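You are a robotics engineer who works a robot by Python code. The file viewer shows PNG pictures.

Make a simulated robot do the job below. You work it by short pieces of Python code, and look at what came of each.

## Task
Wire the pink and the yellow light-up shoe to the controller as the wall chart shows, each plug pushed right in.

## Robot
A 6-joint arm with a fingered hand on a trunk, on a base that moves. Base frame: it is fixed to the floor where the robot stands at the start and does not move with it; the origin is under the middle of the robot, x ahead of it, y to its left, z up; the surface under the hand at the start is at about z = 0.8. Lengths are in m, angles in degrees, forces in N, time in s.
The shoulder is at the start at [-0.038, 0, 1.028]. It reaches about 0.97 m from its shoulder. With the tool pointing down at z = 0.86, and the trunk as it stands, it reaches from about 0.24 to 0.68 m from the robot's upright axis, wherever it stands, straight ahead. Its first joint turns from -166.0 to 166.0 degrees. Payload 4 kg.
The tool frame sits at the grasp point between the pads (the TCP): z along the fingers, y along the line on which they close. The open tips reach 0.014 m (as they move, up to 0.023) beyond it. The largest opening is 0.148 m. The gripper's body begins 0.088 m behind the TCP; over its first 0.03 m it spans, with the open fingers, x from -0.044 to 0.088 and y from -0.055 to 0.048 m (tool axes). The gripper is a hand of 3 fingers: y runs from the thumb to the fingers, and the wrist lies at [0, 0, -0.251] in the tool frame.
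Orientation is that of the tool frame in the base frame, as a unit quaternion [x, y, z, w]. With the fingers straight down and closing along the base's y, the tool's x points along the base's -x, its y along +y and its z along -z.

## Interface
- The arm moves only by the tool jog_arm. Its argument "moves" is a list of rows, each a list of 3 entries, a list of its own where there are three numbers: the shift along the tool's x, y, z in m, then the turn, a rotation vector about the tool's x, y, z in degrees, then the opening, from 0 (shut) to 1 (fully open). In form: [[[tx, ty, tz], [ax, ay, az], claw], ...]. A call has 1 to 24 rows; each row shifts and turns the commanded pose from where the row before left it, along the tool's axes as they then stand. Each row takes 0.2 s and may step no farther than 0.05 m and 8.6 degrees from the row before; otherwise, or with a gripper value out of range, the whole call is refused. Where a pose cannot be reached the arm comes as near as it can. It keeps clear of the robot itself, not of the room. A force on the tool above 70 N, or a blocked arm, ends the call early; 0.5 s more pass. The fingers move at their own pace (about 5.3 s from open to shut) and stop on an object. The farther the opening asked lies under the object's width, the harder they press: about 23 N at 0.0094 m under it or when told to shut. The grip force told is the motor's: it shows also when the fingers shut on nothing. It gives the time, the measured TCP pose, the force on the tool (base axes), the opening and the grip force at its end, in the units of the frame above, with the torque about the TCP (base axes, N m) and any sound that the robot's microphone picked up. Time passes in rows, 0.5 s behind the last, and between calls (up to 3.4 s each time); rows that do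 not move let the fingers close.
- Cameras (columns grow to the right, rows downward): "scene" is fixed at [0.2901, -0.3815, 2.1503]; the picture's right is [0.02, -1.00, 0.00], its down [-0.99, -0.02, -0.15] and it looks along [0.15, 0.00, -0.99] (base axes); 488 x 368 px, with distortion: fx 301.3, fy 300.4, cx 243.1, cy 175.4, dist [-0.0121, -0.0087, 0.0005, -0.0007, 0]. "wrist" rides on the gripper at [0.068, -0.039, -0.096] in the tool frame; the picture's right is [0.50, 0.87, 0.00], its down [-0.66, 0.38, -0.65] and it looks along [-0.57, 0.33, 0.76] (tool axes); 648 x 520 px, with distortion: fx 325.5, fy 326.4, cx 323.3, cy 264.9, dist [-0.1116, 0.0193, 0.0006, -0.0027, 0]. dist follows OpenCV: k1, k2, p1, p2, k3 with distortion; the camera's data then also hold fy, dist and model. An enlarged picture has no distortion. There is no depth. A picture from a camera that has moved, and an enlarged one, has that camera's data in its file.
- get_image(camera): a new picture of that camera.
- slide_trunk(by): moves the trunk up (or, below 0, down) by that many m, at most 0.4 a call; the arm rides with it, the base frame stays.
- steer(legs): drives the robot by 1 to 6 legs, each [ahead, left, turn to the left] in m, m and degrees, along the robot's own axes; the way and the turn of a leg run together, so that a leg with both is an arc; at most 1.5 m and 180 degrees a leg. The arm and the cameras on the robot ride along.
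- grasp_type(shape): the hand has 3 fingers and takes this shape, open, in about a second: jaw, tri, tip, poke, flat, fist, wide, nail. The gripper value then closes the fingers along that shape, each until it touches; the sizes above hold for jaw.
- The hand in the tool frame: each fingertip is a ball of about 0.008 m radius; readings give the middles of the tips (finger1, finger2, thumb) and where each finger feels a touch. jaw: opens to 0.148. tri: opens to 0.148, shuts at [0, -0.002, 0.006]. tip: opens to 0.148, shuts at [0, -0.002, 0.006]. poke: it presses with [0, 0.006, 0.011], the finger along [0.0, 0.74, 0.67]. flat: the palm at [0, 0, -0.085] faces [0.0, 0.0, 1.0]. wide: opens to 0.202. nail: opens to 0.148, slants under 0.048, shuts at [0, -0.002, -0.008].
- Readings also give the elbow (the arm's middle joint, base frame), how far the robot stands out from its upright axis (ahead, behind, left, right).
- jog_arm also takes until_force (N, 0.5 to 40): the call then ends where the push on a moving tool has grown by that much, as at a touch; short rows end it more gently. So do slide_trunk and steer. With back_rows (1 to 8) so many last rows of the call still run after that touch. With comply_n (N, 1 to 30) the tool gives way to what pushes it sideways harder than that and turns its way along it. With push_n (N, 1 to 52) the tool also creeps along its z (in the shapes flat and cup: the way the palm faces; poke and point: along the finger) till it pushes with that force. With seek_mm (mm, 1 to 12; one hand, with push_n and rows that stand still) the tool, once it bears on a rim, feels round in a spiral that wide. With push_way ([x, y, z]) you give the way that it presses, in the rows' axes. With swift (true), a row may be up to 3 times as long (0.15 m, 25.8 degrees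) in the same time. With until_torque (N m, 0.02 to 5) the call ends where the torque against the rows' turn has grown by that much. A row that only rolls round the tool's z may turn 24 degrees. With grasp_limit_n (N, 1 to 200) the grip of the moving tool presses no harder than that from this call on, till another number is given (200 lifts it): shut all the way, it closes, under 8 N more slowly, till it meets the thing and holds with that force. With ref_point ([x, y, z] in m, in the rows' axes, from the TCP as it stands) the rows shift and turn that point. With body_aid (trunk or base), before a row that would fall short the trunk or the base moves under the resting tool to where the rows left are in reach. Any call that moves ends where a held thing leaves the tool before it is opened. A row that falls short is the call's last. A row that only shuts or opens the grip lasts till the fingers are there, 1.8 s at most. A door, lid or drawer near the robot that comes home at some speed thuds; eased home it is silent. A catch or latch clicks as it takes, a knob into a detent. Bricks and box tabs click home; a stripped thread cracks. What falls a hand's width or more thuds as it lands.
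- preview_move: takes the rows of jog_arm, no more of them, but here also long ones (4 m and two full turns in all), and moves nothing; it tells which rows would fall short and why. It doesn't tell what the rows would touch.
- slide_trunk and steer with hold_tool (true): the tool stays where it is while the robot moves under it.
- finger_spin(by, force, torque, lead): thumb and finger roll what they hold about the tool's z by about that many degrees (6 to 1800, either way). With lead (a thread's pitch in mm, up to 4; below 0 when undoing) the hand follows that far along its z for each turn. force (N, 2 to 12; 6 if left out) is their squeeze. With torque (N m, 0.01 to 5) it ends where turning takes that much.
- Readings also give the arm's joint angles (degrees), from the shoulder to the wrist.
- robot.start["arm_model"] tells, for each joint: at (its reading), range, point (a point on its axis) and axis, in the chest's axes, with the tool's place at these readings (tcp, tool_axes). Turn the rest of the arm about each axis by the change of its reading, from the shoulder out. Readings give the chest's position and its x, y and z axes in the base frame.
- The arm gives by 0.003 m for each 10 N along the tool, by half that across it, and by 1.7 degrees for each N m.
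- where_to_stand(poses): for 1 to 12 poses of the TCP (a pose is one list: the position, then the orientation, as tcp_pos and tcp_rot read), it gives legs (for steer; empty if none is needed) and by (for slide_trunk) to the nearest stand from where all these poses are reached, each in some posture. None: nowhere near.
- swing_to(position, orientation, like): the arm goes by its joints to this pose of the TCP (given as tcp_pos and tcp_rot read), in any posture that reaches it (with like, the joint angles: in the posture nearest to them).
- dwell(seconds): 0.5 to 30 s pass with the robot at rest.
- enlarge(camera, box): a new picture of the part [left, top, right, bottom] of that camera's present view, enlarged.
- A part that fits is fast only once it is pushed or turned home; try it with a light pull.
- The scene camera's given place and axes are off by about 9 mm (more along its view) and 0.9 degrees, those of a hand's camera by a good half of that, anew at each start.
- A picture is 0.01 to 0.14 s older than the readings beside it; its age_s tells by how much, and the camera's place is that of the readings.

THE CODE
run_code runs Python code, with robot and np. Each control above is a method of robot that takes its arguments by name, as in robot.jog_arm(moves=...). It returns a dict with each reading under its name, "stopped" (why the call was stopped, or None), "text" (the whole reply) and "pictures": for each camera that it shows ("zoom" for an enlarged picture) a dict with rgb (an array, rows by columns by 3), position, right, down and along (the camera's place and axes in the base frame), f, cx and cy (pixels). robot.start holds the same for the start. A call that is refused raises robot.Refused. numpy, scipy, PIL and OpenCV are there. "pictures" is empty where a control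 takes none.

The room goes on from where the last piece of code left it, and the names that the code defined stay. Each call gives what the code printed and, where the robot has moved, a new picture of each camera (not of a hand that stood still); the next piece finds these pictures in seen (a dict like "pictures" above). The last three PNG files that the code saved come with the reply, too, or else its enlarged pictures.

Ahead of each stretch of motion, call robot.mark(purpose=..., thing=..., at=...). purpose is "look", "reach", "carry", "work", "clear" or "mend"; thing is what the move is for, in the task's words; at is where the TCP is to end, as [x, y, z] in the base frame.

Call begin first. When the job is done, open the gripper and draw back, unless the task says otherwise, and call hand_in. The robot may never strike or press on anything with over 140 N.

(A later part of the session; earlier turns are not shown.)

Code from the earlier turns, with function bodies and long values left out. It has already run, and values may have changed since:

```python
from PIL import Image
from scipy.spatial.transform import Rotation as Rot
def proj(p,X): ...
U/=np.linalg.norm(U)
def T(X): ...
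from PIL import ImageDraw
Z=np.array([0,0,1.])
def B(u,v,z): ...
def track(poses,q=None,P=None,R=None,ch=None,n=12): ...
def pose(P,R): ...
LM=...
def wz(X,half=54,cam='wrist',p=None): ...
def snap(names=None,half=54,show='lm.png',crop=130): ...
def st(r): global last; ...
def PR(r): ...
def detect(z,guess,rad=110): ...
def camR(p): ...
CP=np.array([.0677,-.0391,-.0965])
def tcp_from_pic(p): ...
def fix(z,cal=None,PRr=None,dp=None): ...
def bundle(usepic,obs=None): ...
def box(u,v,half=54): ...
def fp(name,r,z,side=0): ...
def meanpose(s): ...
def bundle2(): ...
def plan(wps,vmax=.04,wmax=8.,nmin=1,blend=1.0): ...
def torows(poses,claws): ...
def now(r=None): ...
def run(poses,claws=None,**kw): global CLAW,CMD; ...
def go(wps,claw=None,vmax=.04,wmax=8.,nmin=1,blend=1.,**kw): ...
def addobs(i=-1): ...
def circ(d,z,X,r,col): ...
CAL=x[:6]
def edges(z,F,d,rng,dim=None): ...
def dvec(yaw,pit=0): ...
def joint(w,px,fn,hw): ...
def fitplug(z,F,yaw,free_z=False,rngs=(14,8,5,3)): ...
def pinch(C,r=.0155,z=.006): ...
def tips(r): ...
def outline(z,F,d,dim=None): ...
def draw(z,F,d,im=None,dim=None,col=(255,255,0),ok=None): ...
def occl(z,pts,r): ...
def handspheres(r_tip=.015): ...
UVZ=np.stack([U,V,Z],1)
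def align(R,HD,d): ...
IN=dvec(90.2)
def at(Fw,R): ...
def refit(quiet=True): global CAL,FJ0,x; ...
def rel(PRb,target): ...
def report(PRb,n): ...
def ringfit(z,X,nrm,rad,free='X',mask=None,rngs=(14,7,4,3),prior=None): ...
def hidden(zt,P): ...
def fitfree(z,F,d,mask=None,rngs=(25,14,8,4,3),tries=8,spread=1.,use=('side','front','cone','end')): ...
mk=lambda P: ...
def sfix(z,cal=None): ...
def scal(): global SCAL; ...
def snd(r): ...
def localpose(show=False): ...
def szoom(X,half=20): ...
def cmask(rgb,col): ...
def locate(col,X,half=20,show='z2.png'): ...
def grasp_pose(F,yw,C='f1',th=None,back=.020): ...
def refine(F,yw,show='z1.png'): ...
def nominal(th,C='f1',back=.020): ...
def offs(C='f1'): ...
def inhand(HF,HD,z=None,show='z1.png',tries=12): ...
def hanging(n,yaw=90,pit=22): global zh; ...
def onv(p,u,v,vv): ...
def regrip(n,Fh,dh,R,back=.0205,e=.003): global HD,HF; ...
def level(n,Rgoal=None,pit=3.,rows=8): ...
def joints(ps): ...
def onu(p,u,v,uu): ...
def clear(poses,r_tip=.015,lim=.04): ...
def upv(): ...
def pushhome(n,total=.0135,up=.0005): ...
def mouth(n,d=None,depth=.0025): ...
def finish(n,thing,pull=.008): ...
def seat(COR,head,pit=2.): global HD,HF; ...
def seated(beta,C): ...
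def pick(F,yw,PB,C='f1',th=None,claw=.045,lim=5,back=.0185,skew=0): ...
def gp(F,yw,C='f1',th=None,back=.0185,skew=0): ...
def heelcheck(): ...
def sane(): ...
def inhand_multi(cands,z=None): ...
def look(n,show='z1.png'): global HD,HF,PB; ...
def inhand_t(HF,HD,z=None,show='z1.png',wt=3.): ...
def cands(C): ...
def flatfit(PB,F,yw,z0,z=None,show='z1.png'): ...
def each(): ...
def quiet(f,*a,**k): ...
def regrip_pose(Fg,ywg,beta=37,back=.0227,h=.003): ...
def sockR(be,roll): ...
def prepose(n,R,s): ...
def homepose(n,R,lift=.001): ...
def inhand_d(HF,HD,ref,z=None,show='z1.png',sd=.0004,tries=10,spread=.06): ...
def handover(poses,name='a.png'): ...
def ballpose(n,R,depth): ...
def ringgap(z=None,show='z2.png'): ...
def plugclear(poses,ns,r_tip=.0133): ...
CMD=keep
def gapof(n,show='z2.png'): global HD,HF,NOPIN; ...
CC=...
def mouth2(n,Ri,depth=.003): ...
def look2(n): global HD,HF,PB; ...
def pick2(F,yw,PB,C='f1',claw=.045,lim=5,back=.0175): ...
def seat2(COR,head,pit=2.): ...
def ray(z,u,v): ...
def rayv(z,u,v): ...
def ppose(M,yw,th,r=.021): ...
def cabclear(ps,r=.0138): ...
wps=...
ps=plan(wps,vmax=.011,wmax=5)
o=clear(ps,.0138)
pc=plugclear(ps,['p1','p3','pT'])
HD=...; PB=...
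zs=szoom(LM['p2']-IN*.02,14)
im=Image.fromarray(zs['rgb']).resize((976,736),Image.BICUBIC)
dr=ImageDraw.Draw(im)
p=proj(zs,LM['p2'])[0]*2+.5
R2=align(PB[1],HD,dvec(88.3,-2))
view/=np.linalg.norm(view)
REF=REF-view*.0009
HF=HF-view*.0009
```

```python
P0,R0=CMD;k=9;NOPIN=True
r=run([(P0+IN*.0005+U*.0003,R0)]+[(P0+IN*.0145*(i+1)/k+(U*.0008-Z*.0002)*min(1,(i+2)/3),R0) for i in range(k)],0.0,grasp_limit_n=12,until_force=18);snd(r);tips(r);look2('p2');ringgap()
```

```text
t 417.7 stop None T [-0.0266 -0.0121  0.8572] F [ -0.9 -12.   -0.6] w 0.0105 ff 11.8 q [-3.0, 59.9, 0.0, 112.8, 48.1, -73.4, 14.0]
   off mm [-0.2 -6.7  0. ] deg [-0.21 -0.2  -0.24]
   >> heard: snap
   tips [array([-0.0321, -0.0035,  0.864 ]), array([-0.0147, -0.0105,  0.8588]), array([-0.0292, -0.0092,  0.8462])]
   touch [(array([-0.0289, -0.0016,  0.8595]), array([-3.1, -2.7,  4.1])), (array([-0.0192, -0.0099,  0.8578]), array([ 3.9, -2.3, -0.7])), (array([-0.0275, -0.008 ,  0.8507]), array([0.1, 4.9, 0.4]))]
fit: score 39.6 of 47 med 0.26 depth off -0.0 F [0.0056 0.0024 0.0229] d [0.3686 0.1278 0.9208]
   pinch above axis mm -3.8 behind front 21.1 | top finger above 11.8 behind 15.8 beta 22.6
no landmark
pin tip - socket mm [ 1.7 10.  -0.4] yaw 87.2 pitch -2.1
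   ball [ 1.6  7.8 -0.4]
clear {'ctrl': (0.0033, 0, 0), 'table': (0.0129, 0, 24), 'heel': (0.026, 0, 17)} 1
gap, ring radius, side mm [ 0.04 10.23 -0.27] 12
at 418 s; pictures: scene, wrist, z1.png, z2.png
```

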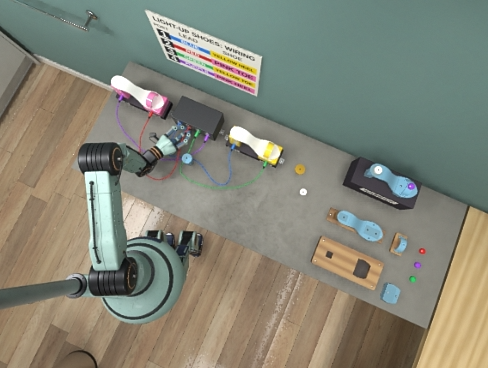

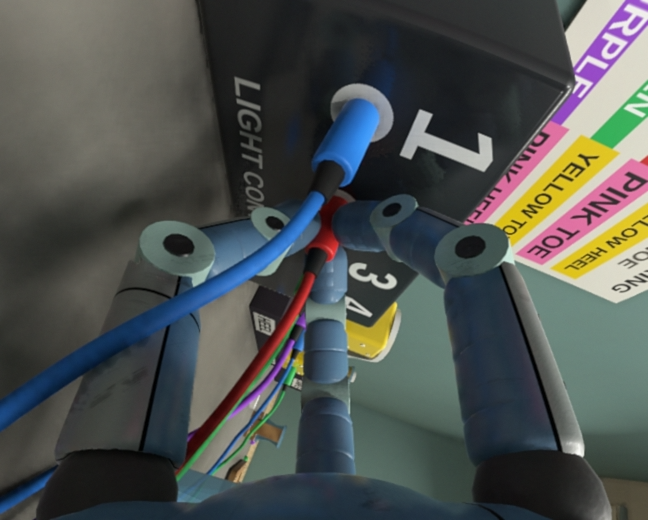

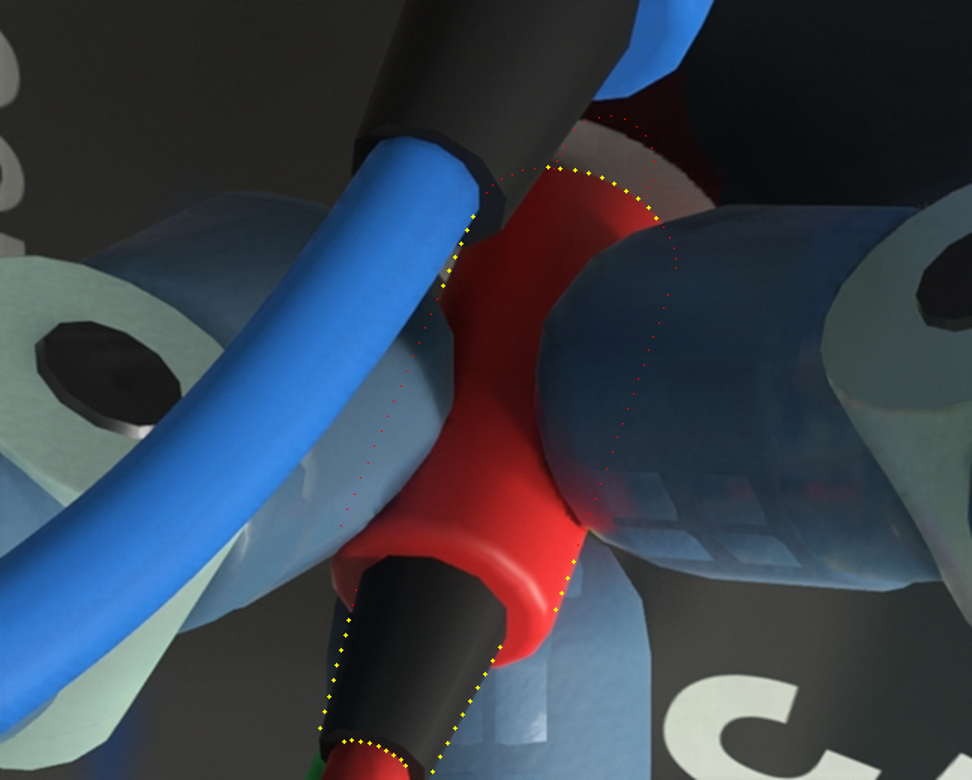

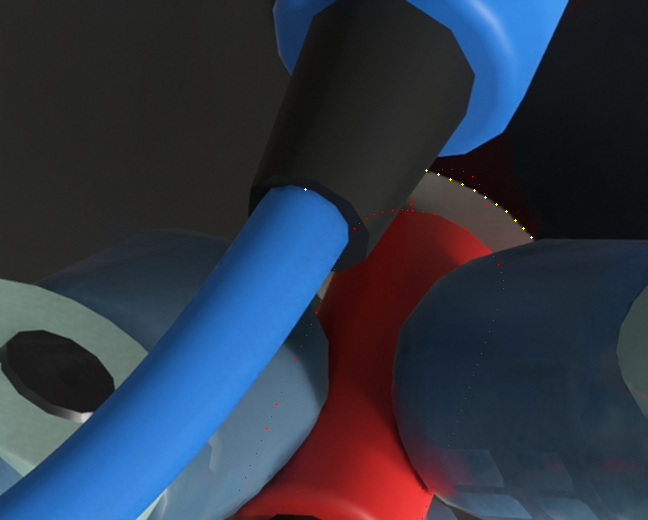

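```python
zs1=szoom(LM['p2']-IN*.005,14);zw1=box(335,200,54)
P0,R0=CMD
r=run([(P0-IN*s*.010+upv()*.0003*s,R0) for s in(.35,.7,1,1)],grasp_limit_n=6);snd(r);tips(r);look2('p2');ringgap()
zs2=szoom(LM['p2']-IN*.005,14)
Image.fromarray(np.vstack([zs1['rgb'][60:300],zs2['rgb'][60:300]])).resize((976,960),Image.BICUBIC).save('a.png')
```

```text
t 419.3 stop None T [-0.0284 -0.0121  0.857 ] F [ 0.4  2.8 -1.2] w 0.009 ff 6.2 q [-3.1, 59.9, 0.0, 113.6, 47.5, -74.2, 14.9]
   off mm [-1.3  2.8 -0.9] deg [0.06 0.01 0.16]
   tips [array([-0.0333, -0.0029,  0.8632]), array([-0.0159, -0.0101,  0.8583]), array([-0.0305, -0.0087,  0.8445])]
   touch [(array([-0.0294, -0.0033,  0.8596]), array([-4.5, -2.1,  1.9])), (array([-0.0202, -0.0101,  0.8566]), array([ 3.3, -3. , -1. ])), (array([-0.0288, -0.0082,  0.8496]), array([ 0.1,  5.4, -0.3]))]
fit: score 37.2 of 48 med 0.52 depth off 0.1 F [0.0066 0.0024 0.024 ] d [0.3524 0.1367 0.9258]
   pinch above axis mm -4.7 behind front 21.6 | top finger above 11.2 behind 16.0 beta 22.0
no landmark
pin tip - socket mm [-0.1 11.  -1. ] yaw 86.5 pitch -1.7
   ball [-0.3  8.8 -0.9]
clear {'ctrl': (0.0039, 0, 0), 'table': (0.0121, 0, 24), 'heel': (0.0258, 0, 17)} 1
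gap, ring radius, side mm [ 0.45  9.81 -0.17] 13
at 419 s; pictures: scene, wrist, z1.png, z2.png, a.png
```

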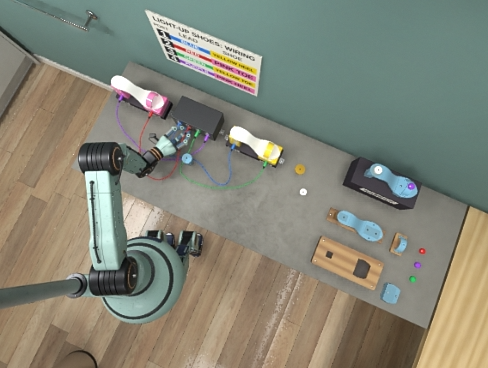

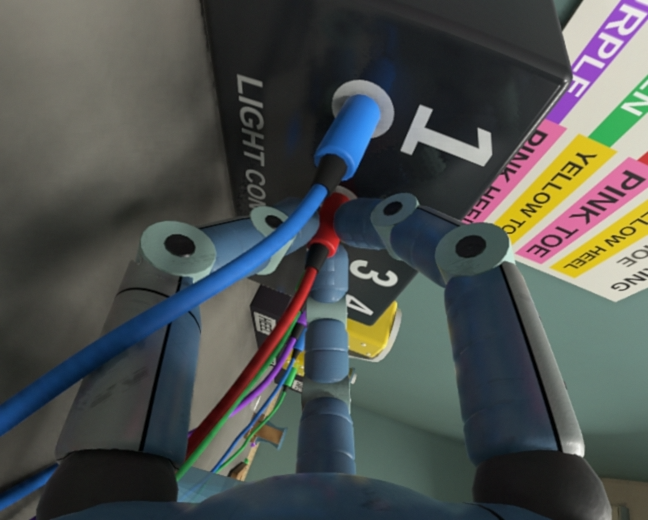

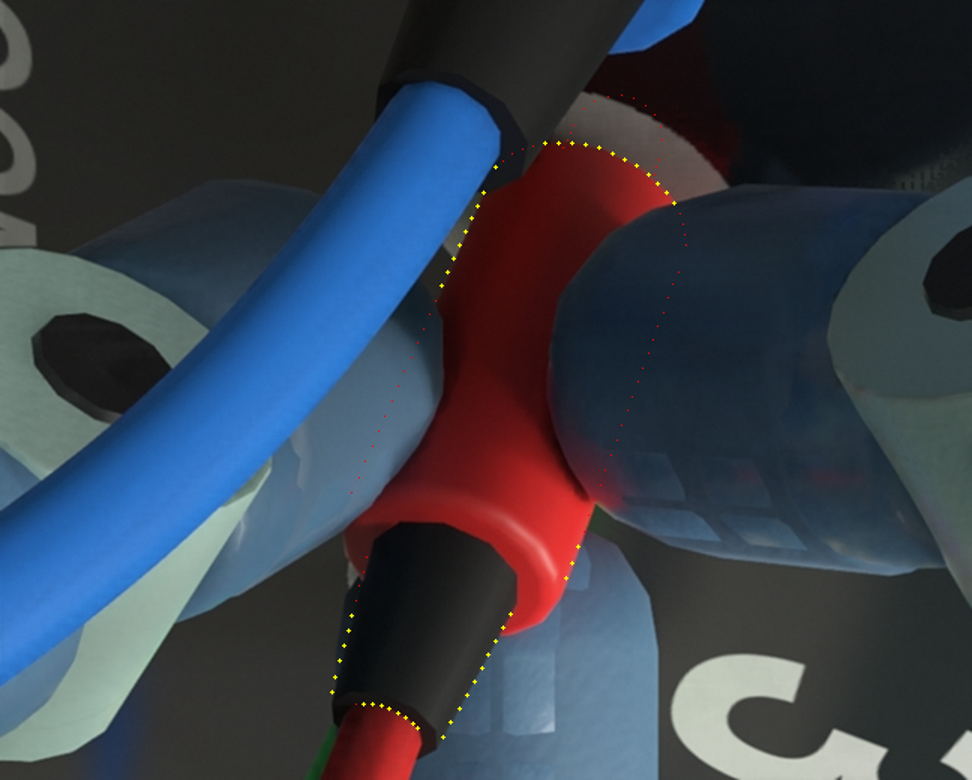

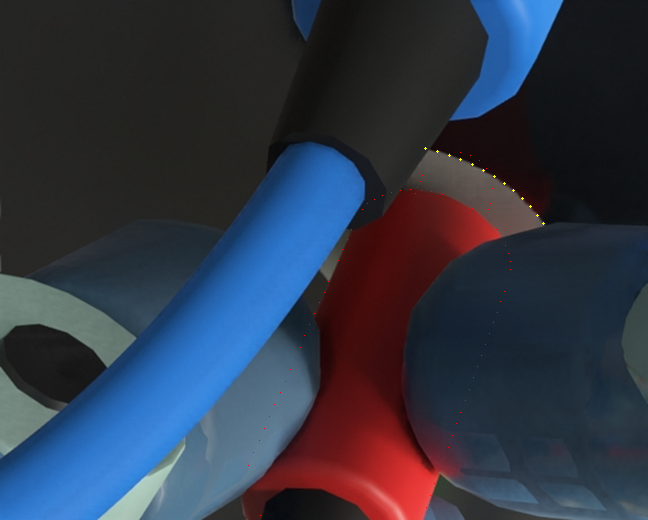

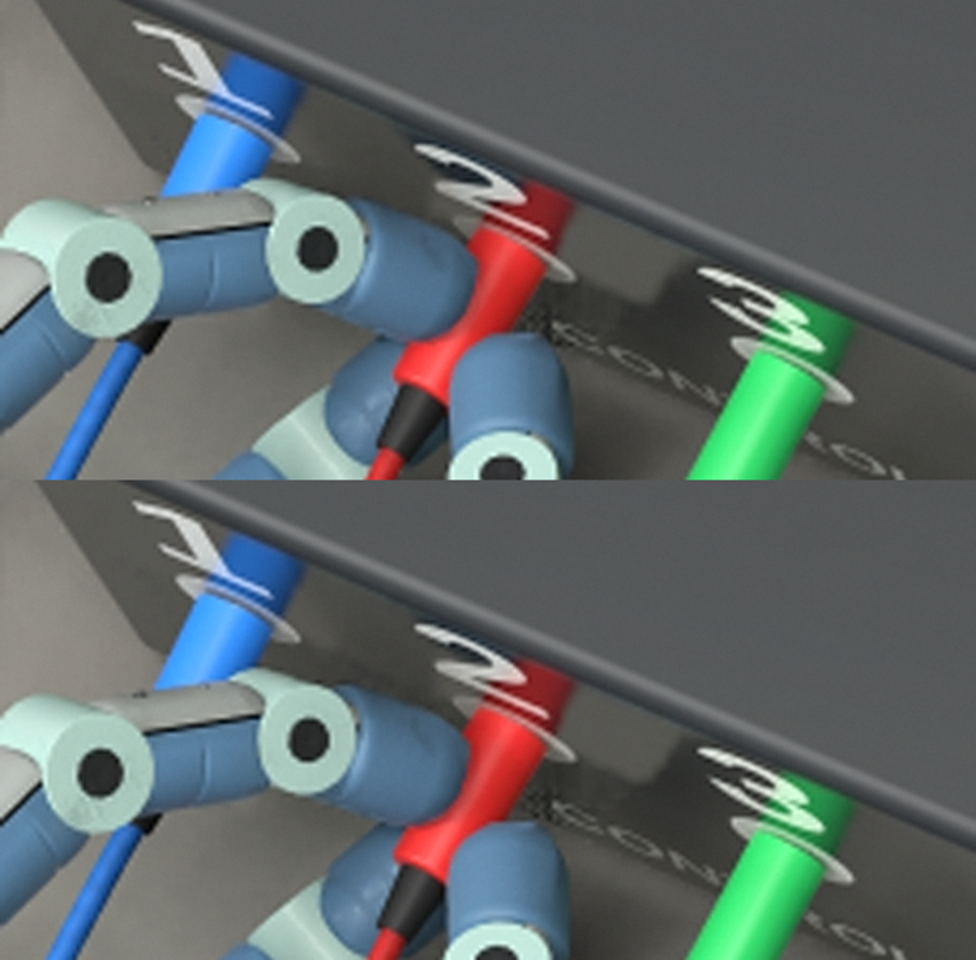

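```python
keep=list(CMD);Ph=PB[0]-IN*.002;CMD=[Ph,PB[1]];rs=np.random.RandomState(0)
def mk(y):
    Ra=Rot.from_rotvec(IN*np.radians(y[6])).as_matrix()@PB[1];Rb=Rot.from_rotvec(IN*np.radians(y[7])).as_matrix()@PB[1]
    Ra=Rot.from_rotvec(-U*np.radians(y[8])).as_matrix()@Ra;Rb=Rot.from_rotvec(-U*np.radians(y[9])).as_matrix()@Rb
    return [(Ph+UVZ@y[:3]*1e-3,Ra),(Ph+UVZ@y[3:6]*1e-3,Rb),(Ph+UVZ@np.array([y[3]-4,y[4]-15,80])*1e-3,Rb)]
def score(y):
    ps=plan(mk(y),vmax=.007,wmax=4);o=quiet(clear,ps,.0175);pc=plugclear(ps,['p1','p2','p3'],.0175);cc=cabclear(ps,.0175)
    return min(o['heel'][0]*1000-8,pc[0]-2,(pc[1]+.5)*2,pc[2]-3,o['table'][0]*1000-4,o['ctrl'][0]*1000+1,(cc+9)),(o['heel'][0],o['ctrl'][0],pc,cc)
y=np.array([-6,-10,8,-8,-14,32,0,0,3,8.]);bs=score(y);print(bs)
for it in range(160):
    y2=y+rs.randn(10)*[1,2,2,1.5,2,2,2,3,2,3];y2[6:]=np.clip(y2[6:],-15,15);s2=score(y2)
    if s2[0]>bs[0]:y,bs=y2,s2
print(y.round(1),bs);ybest=y;CMD=keep
```

```text
(np.float64(-6.7), (0.0249, 0.0051, [np.float64(-4.7), np.float64(1.4), np.float64(12.9)], np.float64(-7.0)))
[ -1.4 -25.7   6.4  -6.9 -36.3  33.1   1.5  15.   10.9  14.2] (np.float64(2.4000000000000004), (0.0213, 0.0054, [np.float64(4.8), np.float64(1.2), np.float64(12.2)], np.float64(-6.6)))
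at 419 s; pictures: none, as the robot has not moved
```

```python
off=CMD[0]-PB[0];off=off-IN*(off@IN)
wp=[(p+off,R) for p,R in mk(ybest)];Rend=wp[-1][1]
ps1=plan(wp[:2]+[(wp[2][0],Rend)],vmax=.009,wmax=4)
keep=list(CMD);ps1=ps1[:-2];CMD=list(ps1[-1]);ps2=plan([(B(-.03,-.09,.99),Rend),(B(.02,-.16,1.08),Rend)],vmax=.03,wmax=6,blend=.7);CMD=keep
ps=ps1+ps2;o=clear(ps,.0175);pc=plugclear(ps,['p1','p2','p3'],.0175);print(pc,len(ps1),len(ps2))
if joints(ps) and o['heel'][0]>.012:
    robot.mark(purpose='clear',thing='red plug in controller port 2',at=list(map(float,ps[-1][0])))
    run([tuple(CMD)]*2,.122)
    r=run(ps,[.122]*(len(ps1)+1)+list(np.linspace(.18,.5,len(ps2)-1)));snd(r);PB=now();heelcheck()
    Image.fromarray(szoom(B(0,-.07,.85),105)['rgb']).resize((1464,1104),Image.BICUBIC).save('a.png')
    Image.fromarray(szoom(B(0,0,.855),24)['rgb']).resize((1464,1104),Image.BICUBIC).save('b.png')
    t=[szoom(LM[n]-IN*.012,14)['rgb'] for n in('pH','pT','yH','yT')];Image.fromarray(np.vstack([np.hstack([a[:360,:484] for a in t[:2]]),np.hstack([a[:360,:484] for a in t[2:]])])).resize((1452,1080),Image.BICUBIC).save('c.png')
```

```text
clear {'ctrl': (0.0065, 0, 0), 'table': (0.013, 0, 24), 'heel': (0.0213, 3, 15), 'screw': (0.0302, 6, 15)} 22
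[np.float64(5.8), np.float64(-0.2), np.float64(11.9)] 13 9
joints min [ -4.   1. 114.  48. -73.  -0.] max [ -1.  59. 148.  61. -41.  19.] end [ -1.   1. 148.  61. -41.  -0.] step 5.0 err 0.0
at 419 s; pictures: none, as the robot has not moved
```

```python
wp=[(p+off*.3,R) for p,R in mk(ybest)]
ps1=plan(wp,vmax=.009,wmax=4)[:-2]
keep=list(CMD);CMD=list(ps1[-1]);ps2=plan([(B(-.025,-.09,.99),Rend),(B(-.01,-.11,1.08),Rend)],vmax=.03,wmax=6,blend=.7);CMD=keep
ps=ps1+ps2;o=clear(ps,.0175);pc=plugclear(ps,['p1','p2','p3'],.0175);print(pc,len(ps1),len(ps2))
if joints(ps) and o['heel'][0]>.012:
    robot.mark(purpose='clear',thing='red plug in controller port 2',at=list(map(float,ps[-1][0])))
    run([tuple(CMD)]*2,.122)
    r=run(ps,[.122]*(len(ps1)+1)+list(np.linspace(.18,.5,len(ps2)-1)));snd(r);PB=now();heelcheck()
    Image.fromarray(szoom(B(0,-.07,.85),105)['rgb']).resize((1464,1104),Image.BICUBIC).save('a.png')
    Image.fromarray(szoom(B(0,0,.855),24)['rgb']).resize((1464,1104),Image.BICUBIC).save('b.png')
    t=[szoom(LM[n]-IN*.012,14)['rgb'] for n in('pH','pT','yH','yT')];Image.fromarray(np.vstack([np.hstack([a[:360,:484] for a in t[:2]]),np.hstack([a[:360,:484] for a in t[2:]])])).resize((1452,1080),Image.BICUBIC).save('c.png')
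```

```text
clear {'ctrl': (0.0065, 0, 0), 'table': (0.013, 0, 24), 'heel': (0.0215, 3, 15), 'screw': (0.0308, 6, 15)} 21
[np.float64(5.0), np.float64(0.7), np.float64(11.9)] 13 8
joints min [ -4.   8. 114.  48. -73.  -6.] max [ -2.  59. 138.  66. -40.  19.] end [ -3.   8. 138.  66. -40.  -6.] step 5.0 err 0.0
t 420.2 stop None T [-0.0293 -0.0146  0.8573] F [-0.4  0.4  0.9] w 0.0192 ff 0.1 q [-3.2, 59.9, 0.0, 113.6, 47.8, -74.2, 14.9]
   off mm [-1.7  1.  -0.2] deg [ 0.03 -0.06  0.05]
t 424.8 stop None T [-0.0089 -0.1092  1.0795] F [-0.2 -1.   0.3] w 0.0733 ff 0.0 q [-2.4, 7.4, 0.0, 138.4, 66.0, -39.4, -6.2]
   off mm [ 0.9  0.3 -0.1] deg [-0.13 -0.22  0.17]
heel top [ 0.0343 -0.1233  0.877 ] 0.0223
at 425 s; pictures: scene, wrist, a.png, b.png, c.png
```

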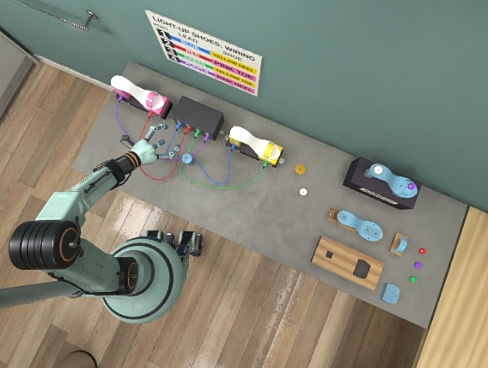

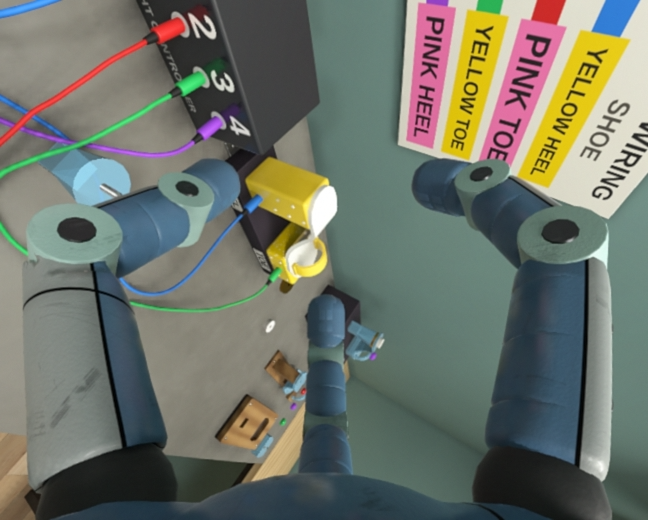

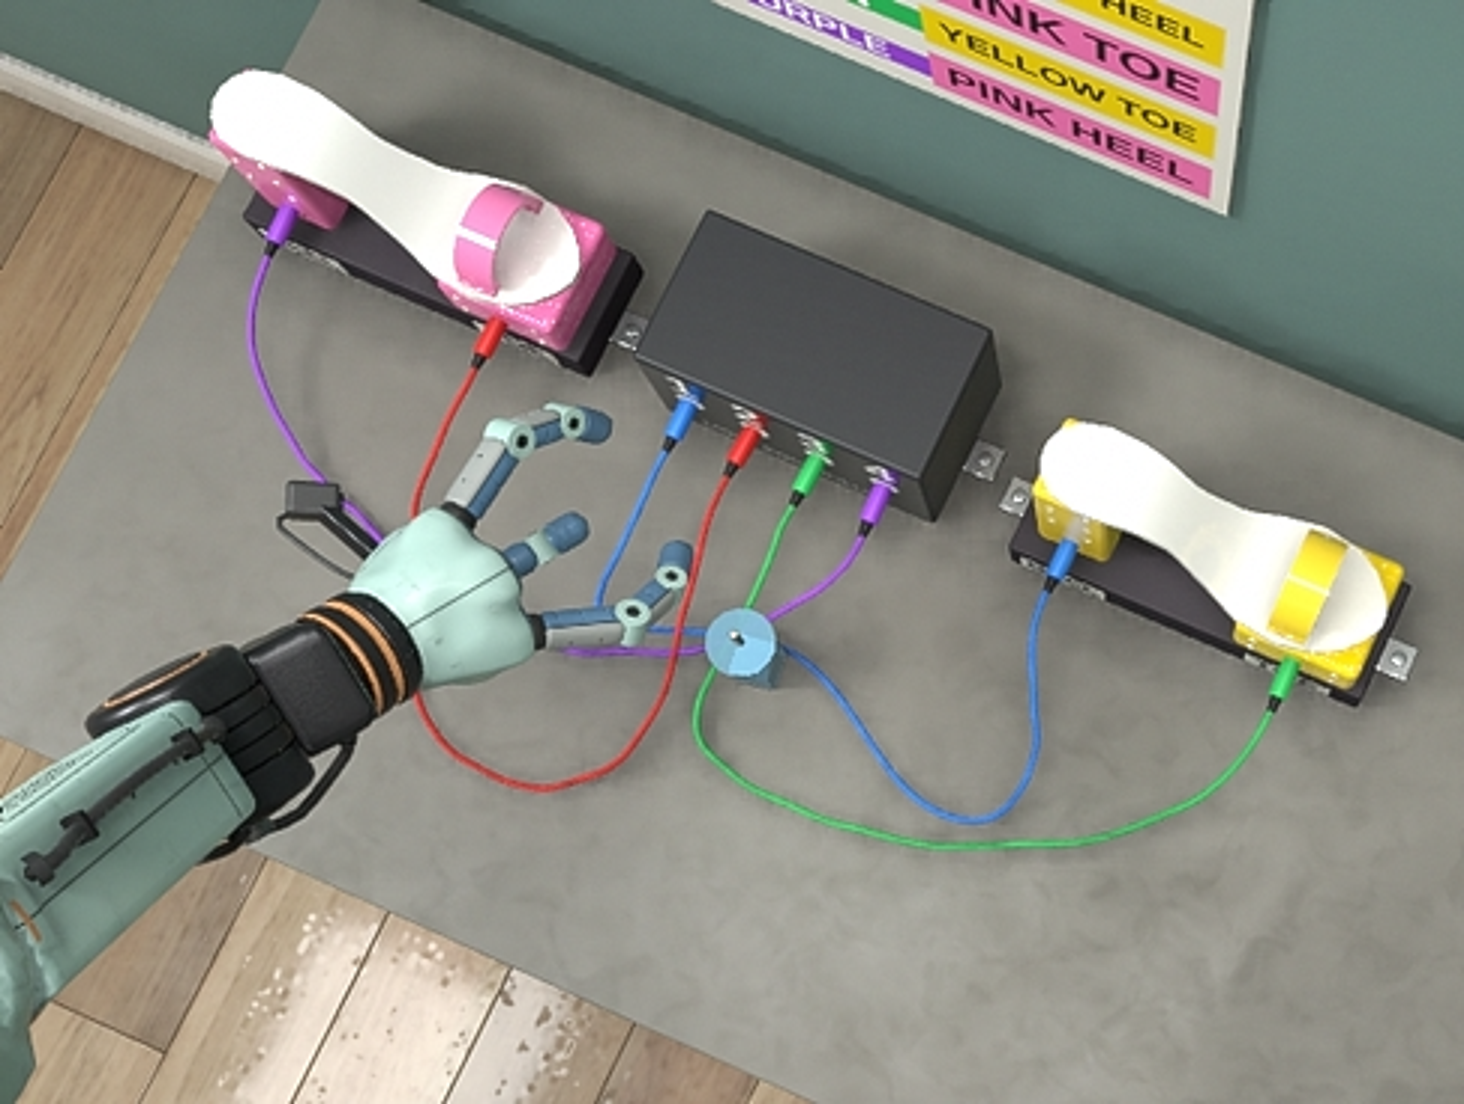

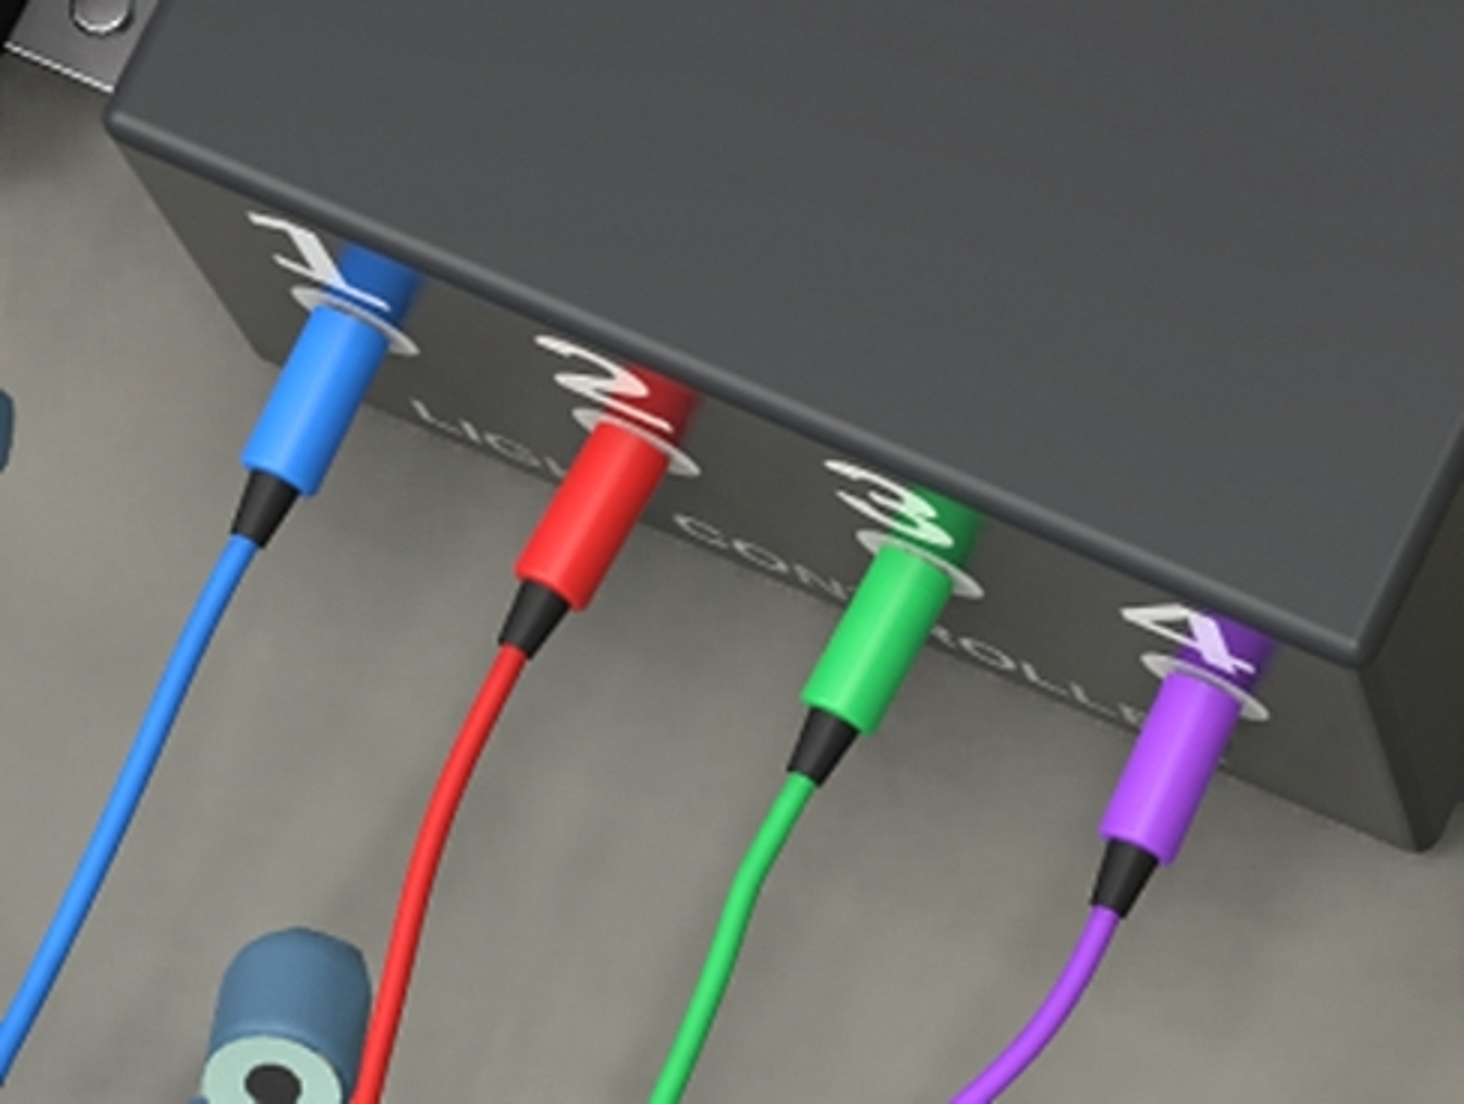

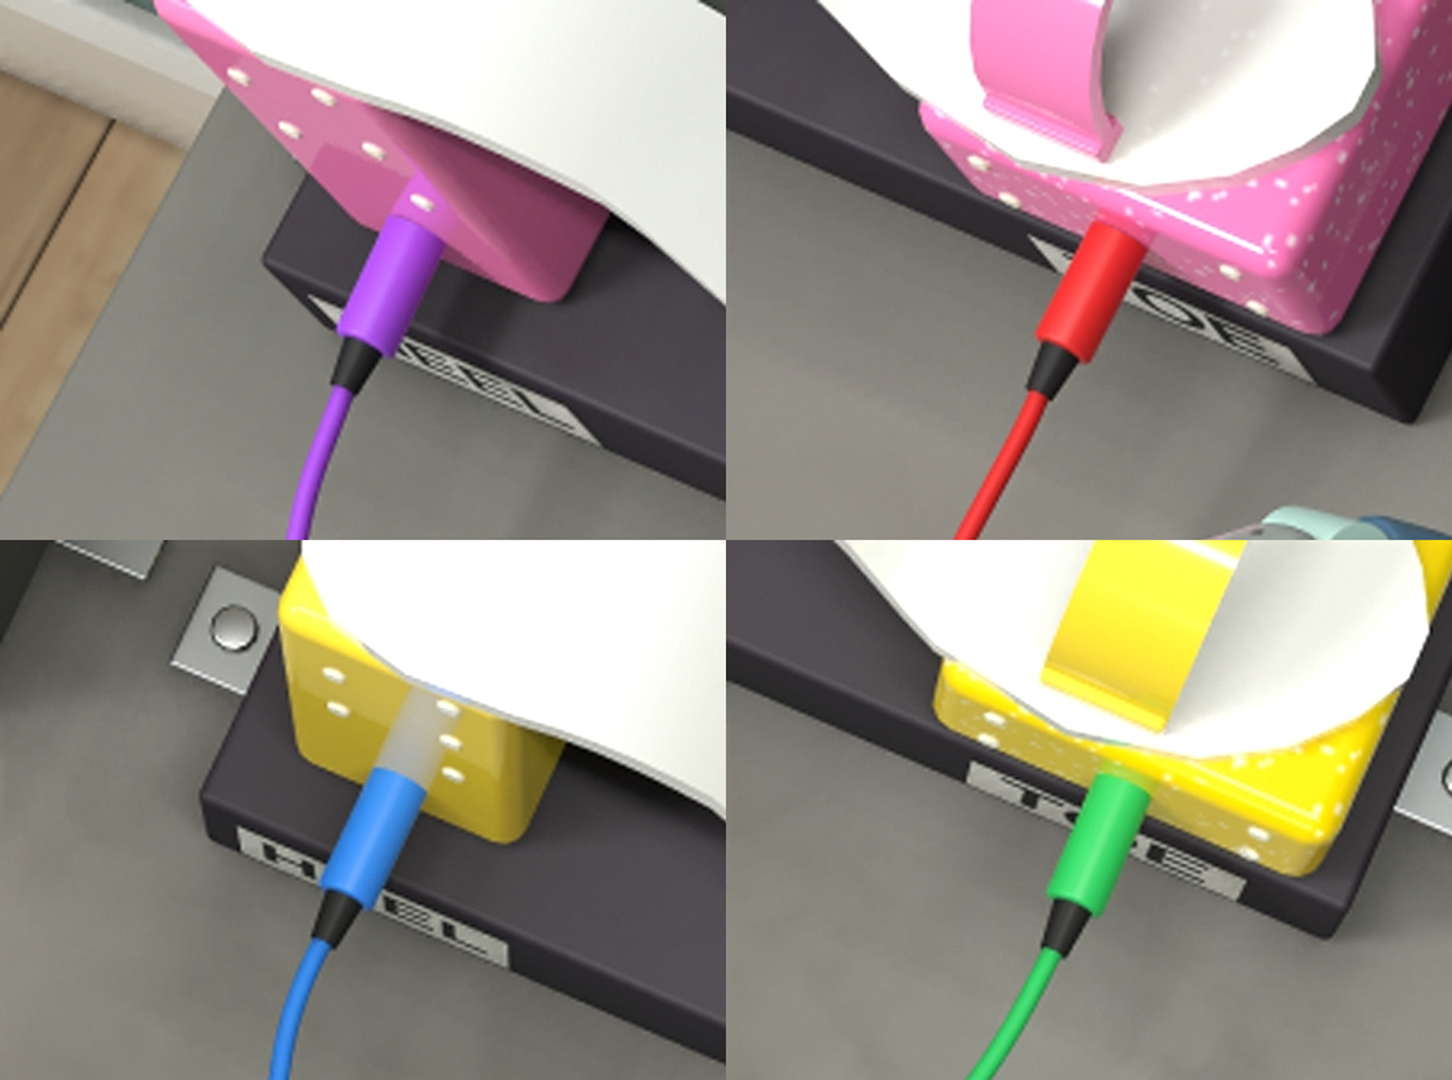

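```python
z=robot.enlarge(camera='scene',box=[135,0,275,105])['pictures']['zoom'];Image.fromarray(z['rgb']).resize((976,736),Image.BICUBIC).save('a.png')
n_=robot.get_image(camera='scene')['pictures']['scene']['rgb'];s_=robot.start['pictures']['scene']['rgb']
Image.fromarray(np.vstack([s_[55:335,60:480],n_[55:335,60:480]])).resize((1050,1400),Image.BICUBIC).save('b.png')
```

```text
at 425 s; pictures: a.png, b.png
```

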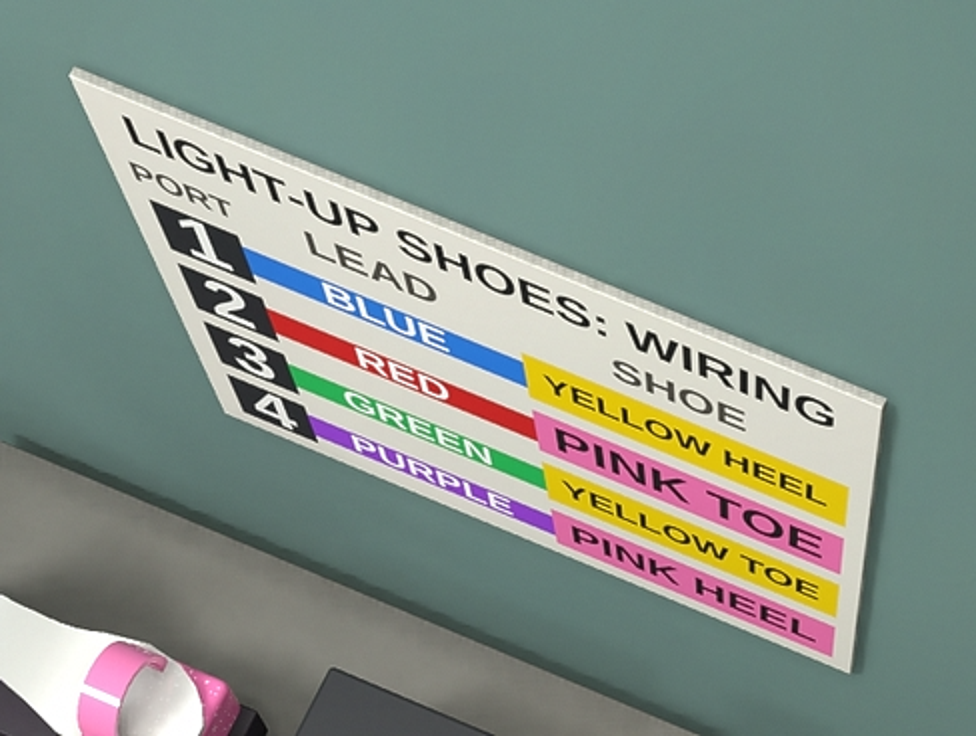

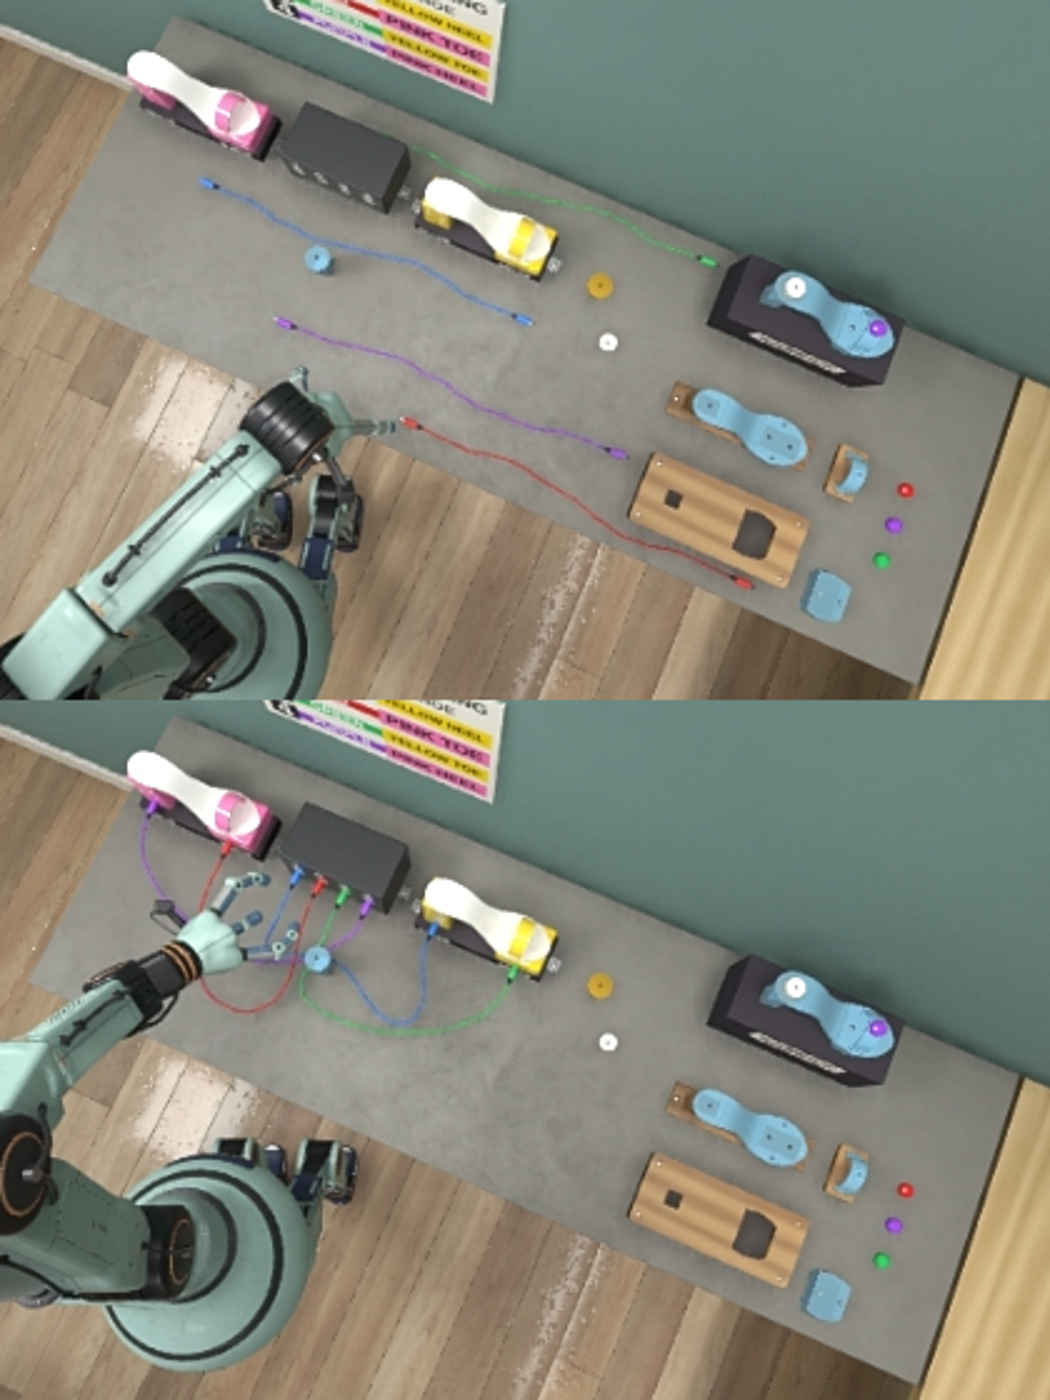

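Request:
hand_in()

```text
Handed in.
```

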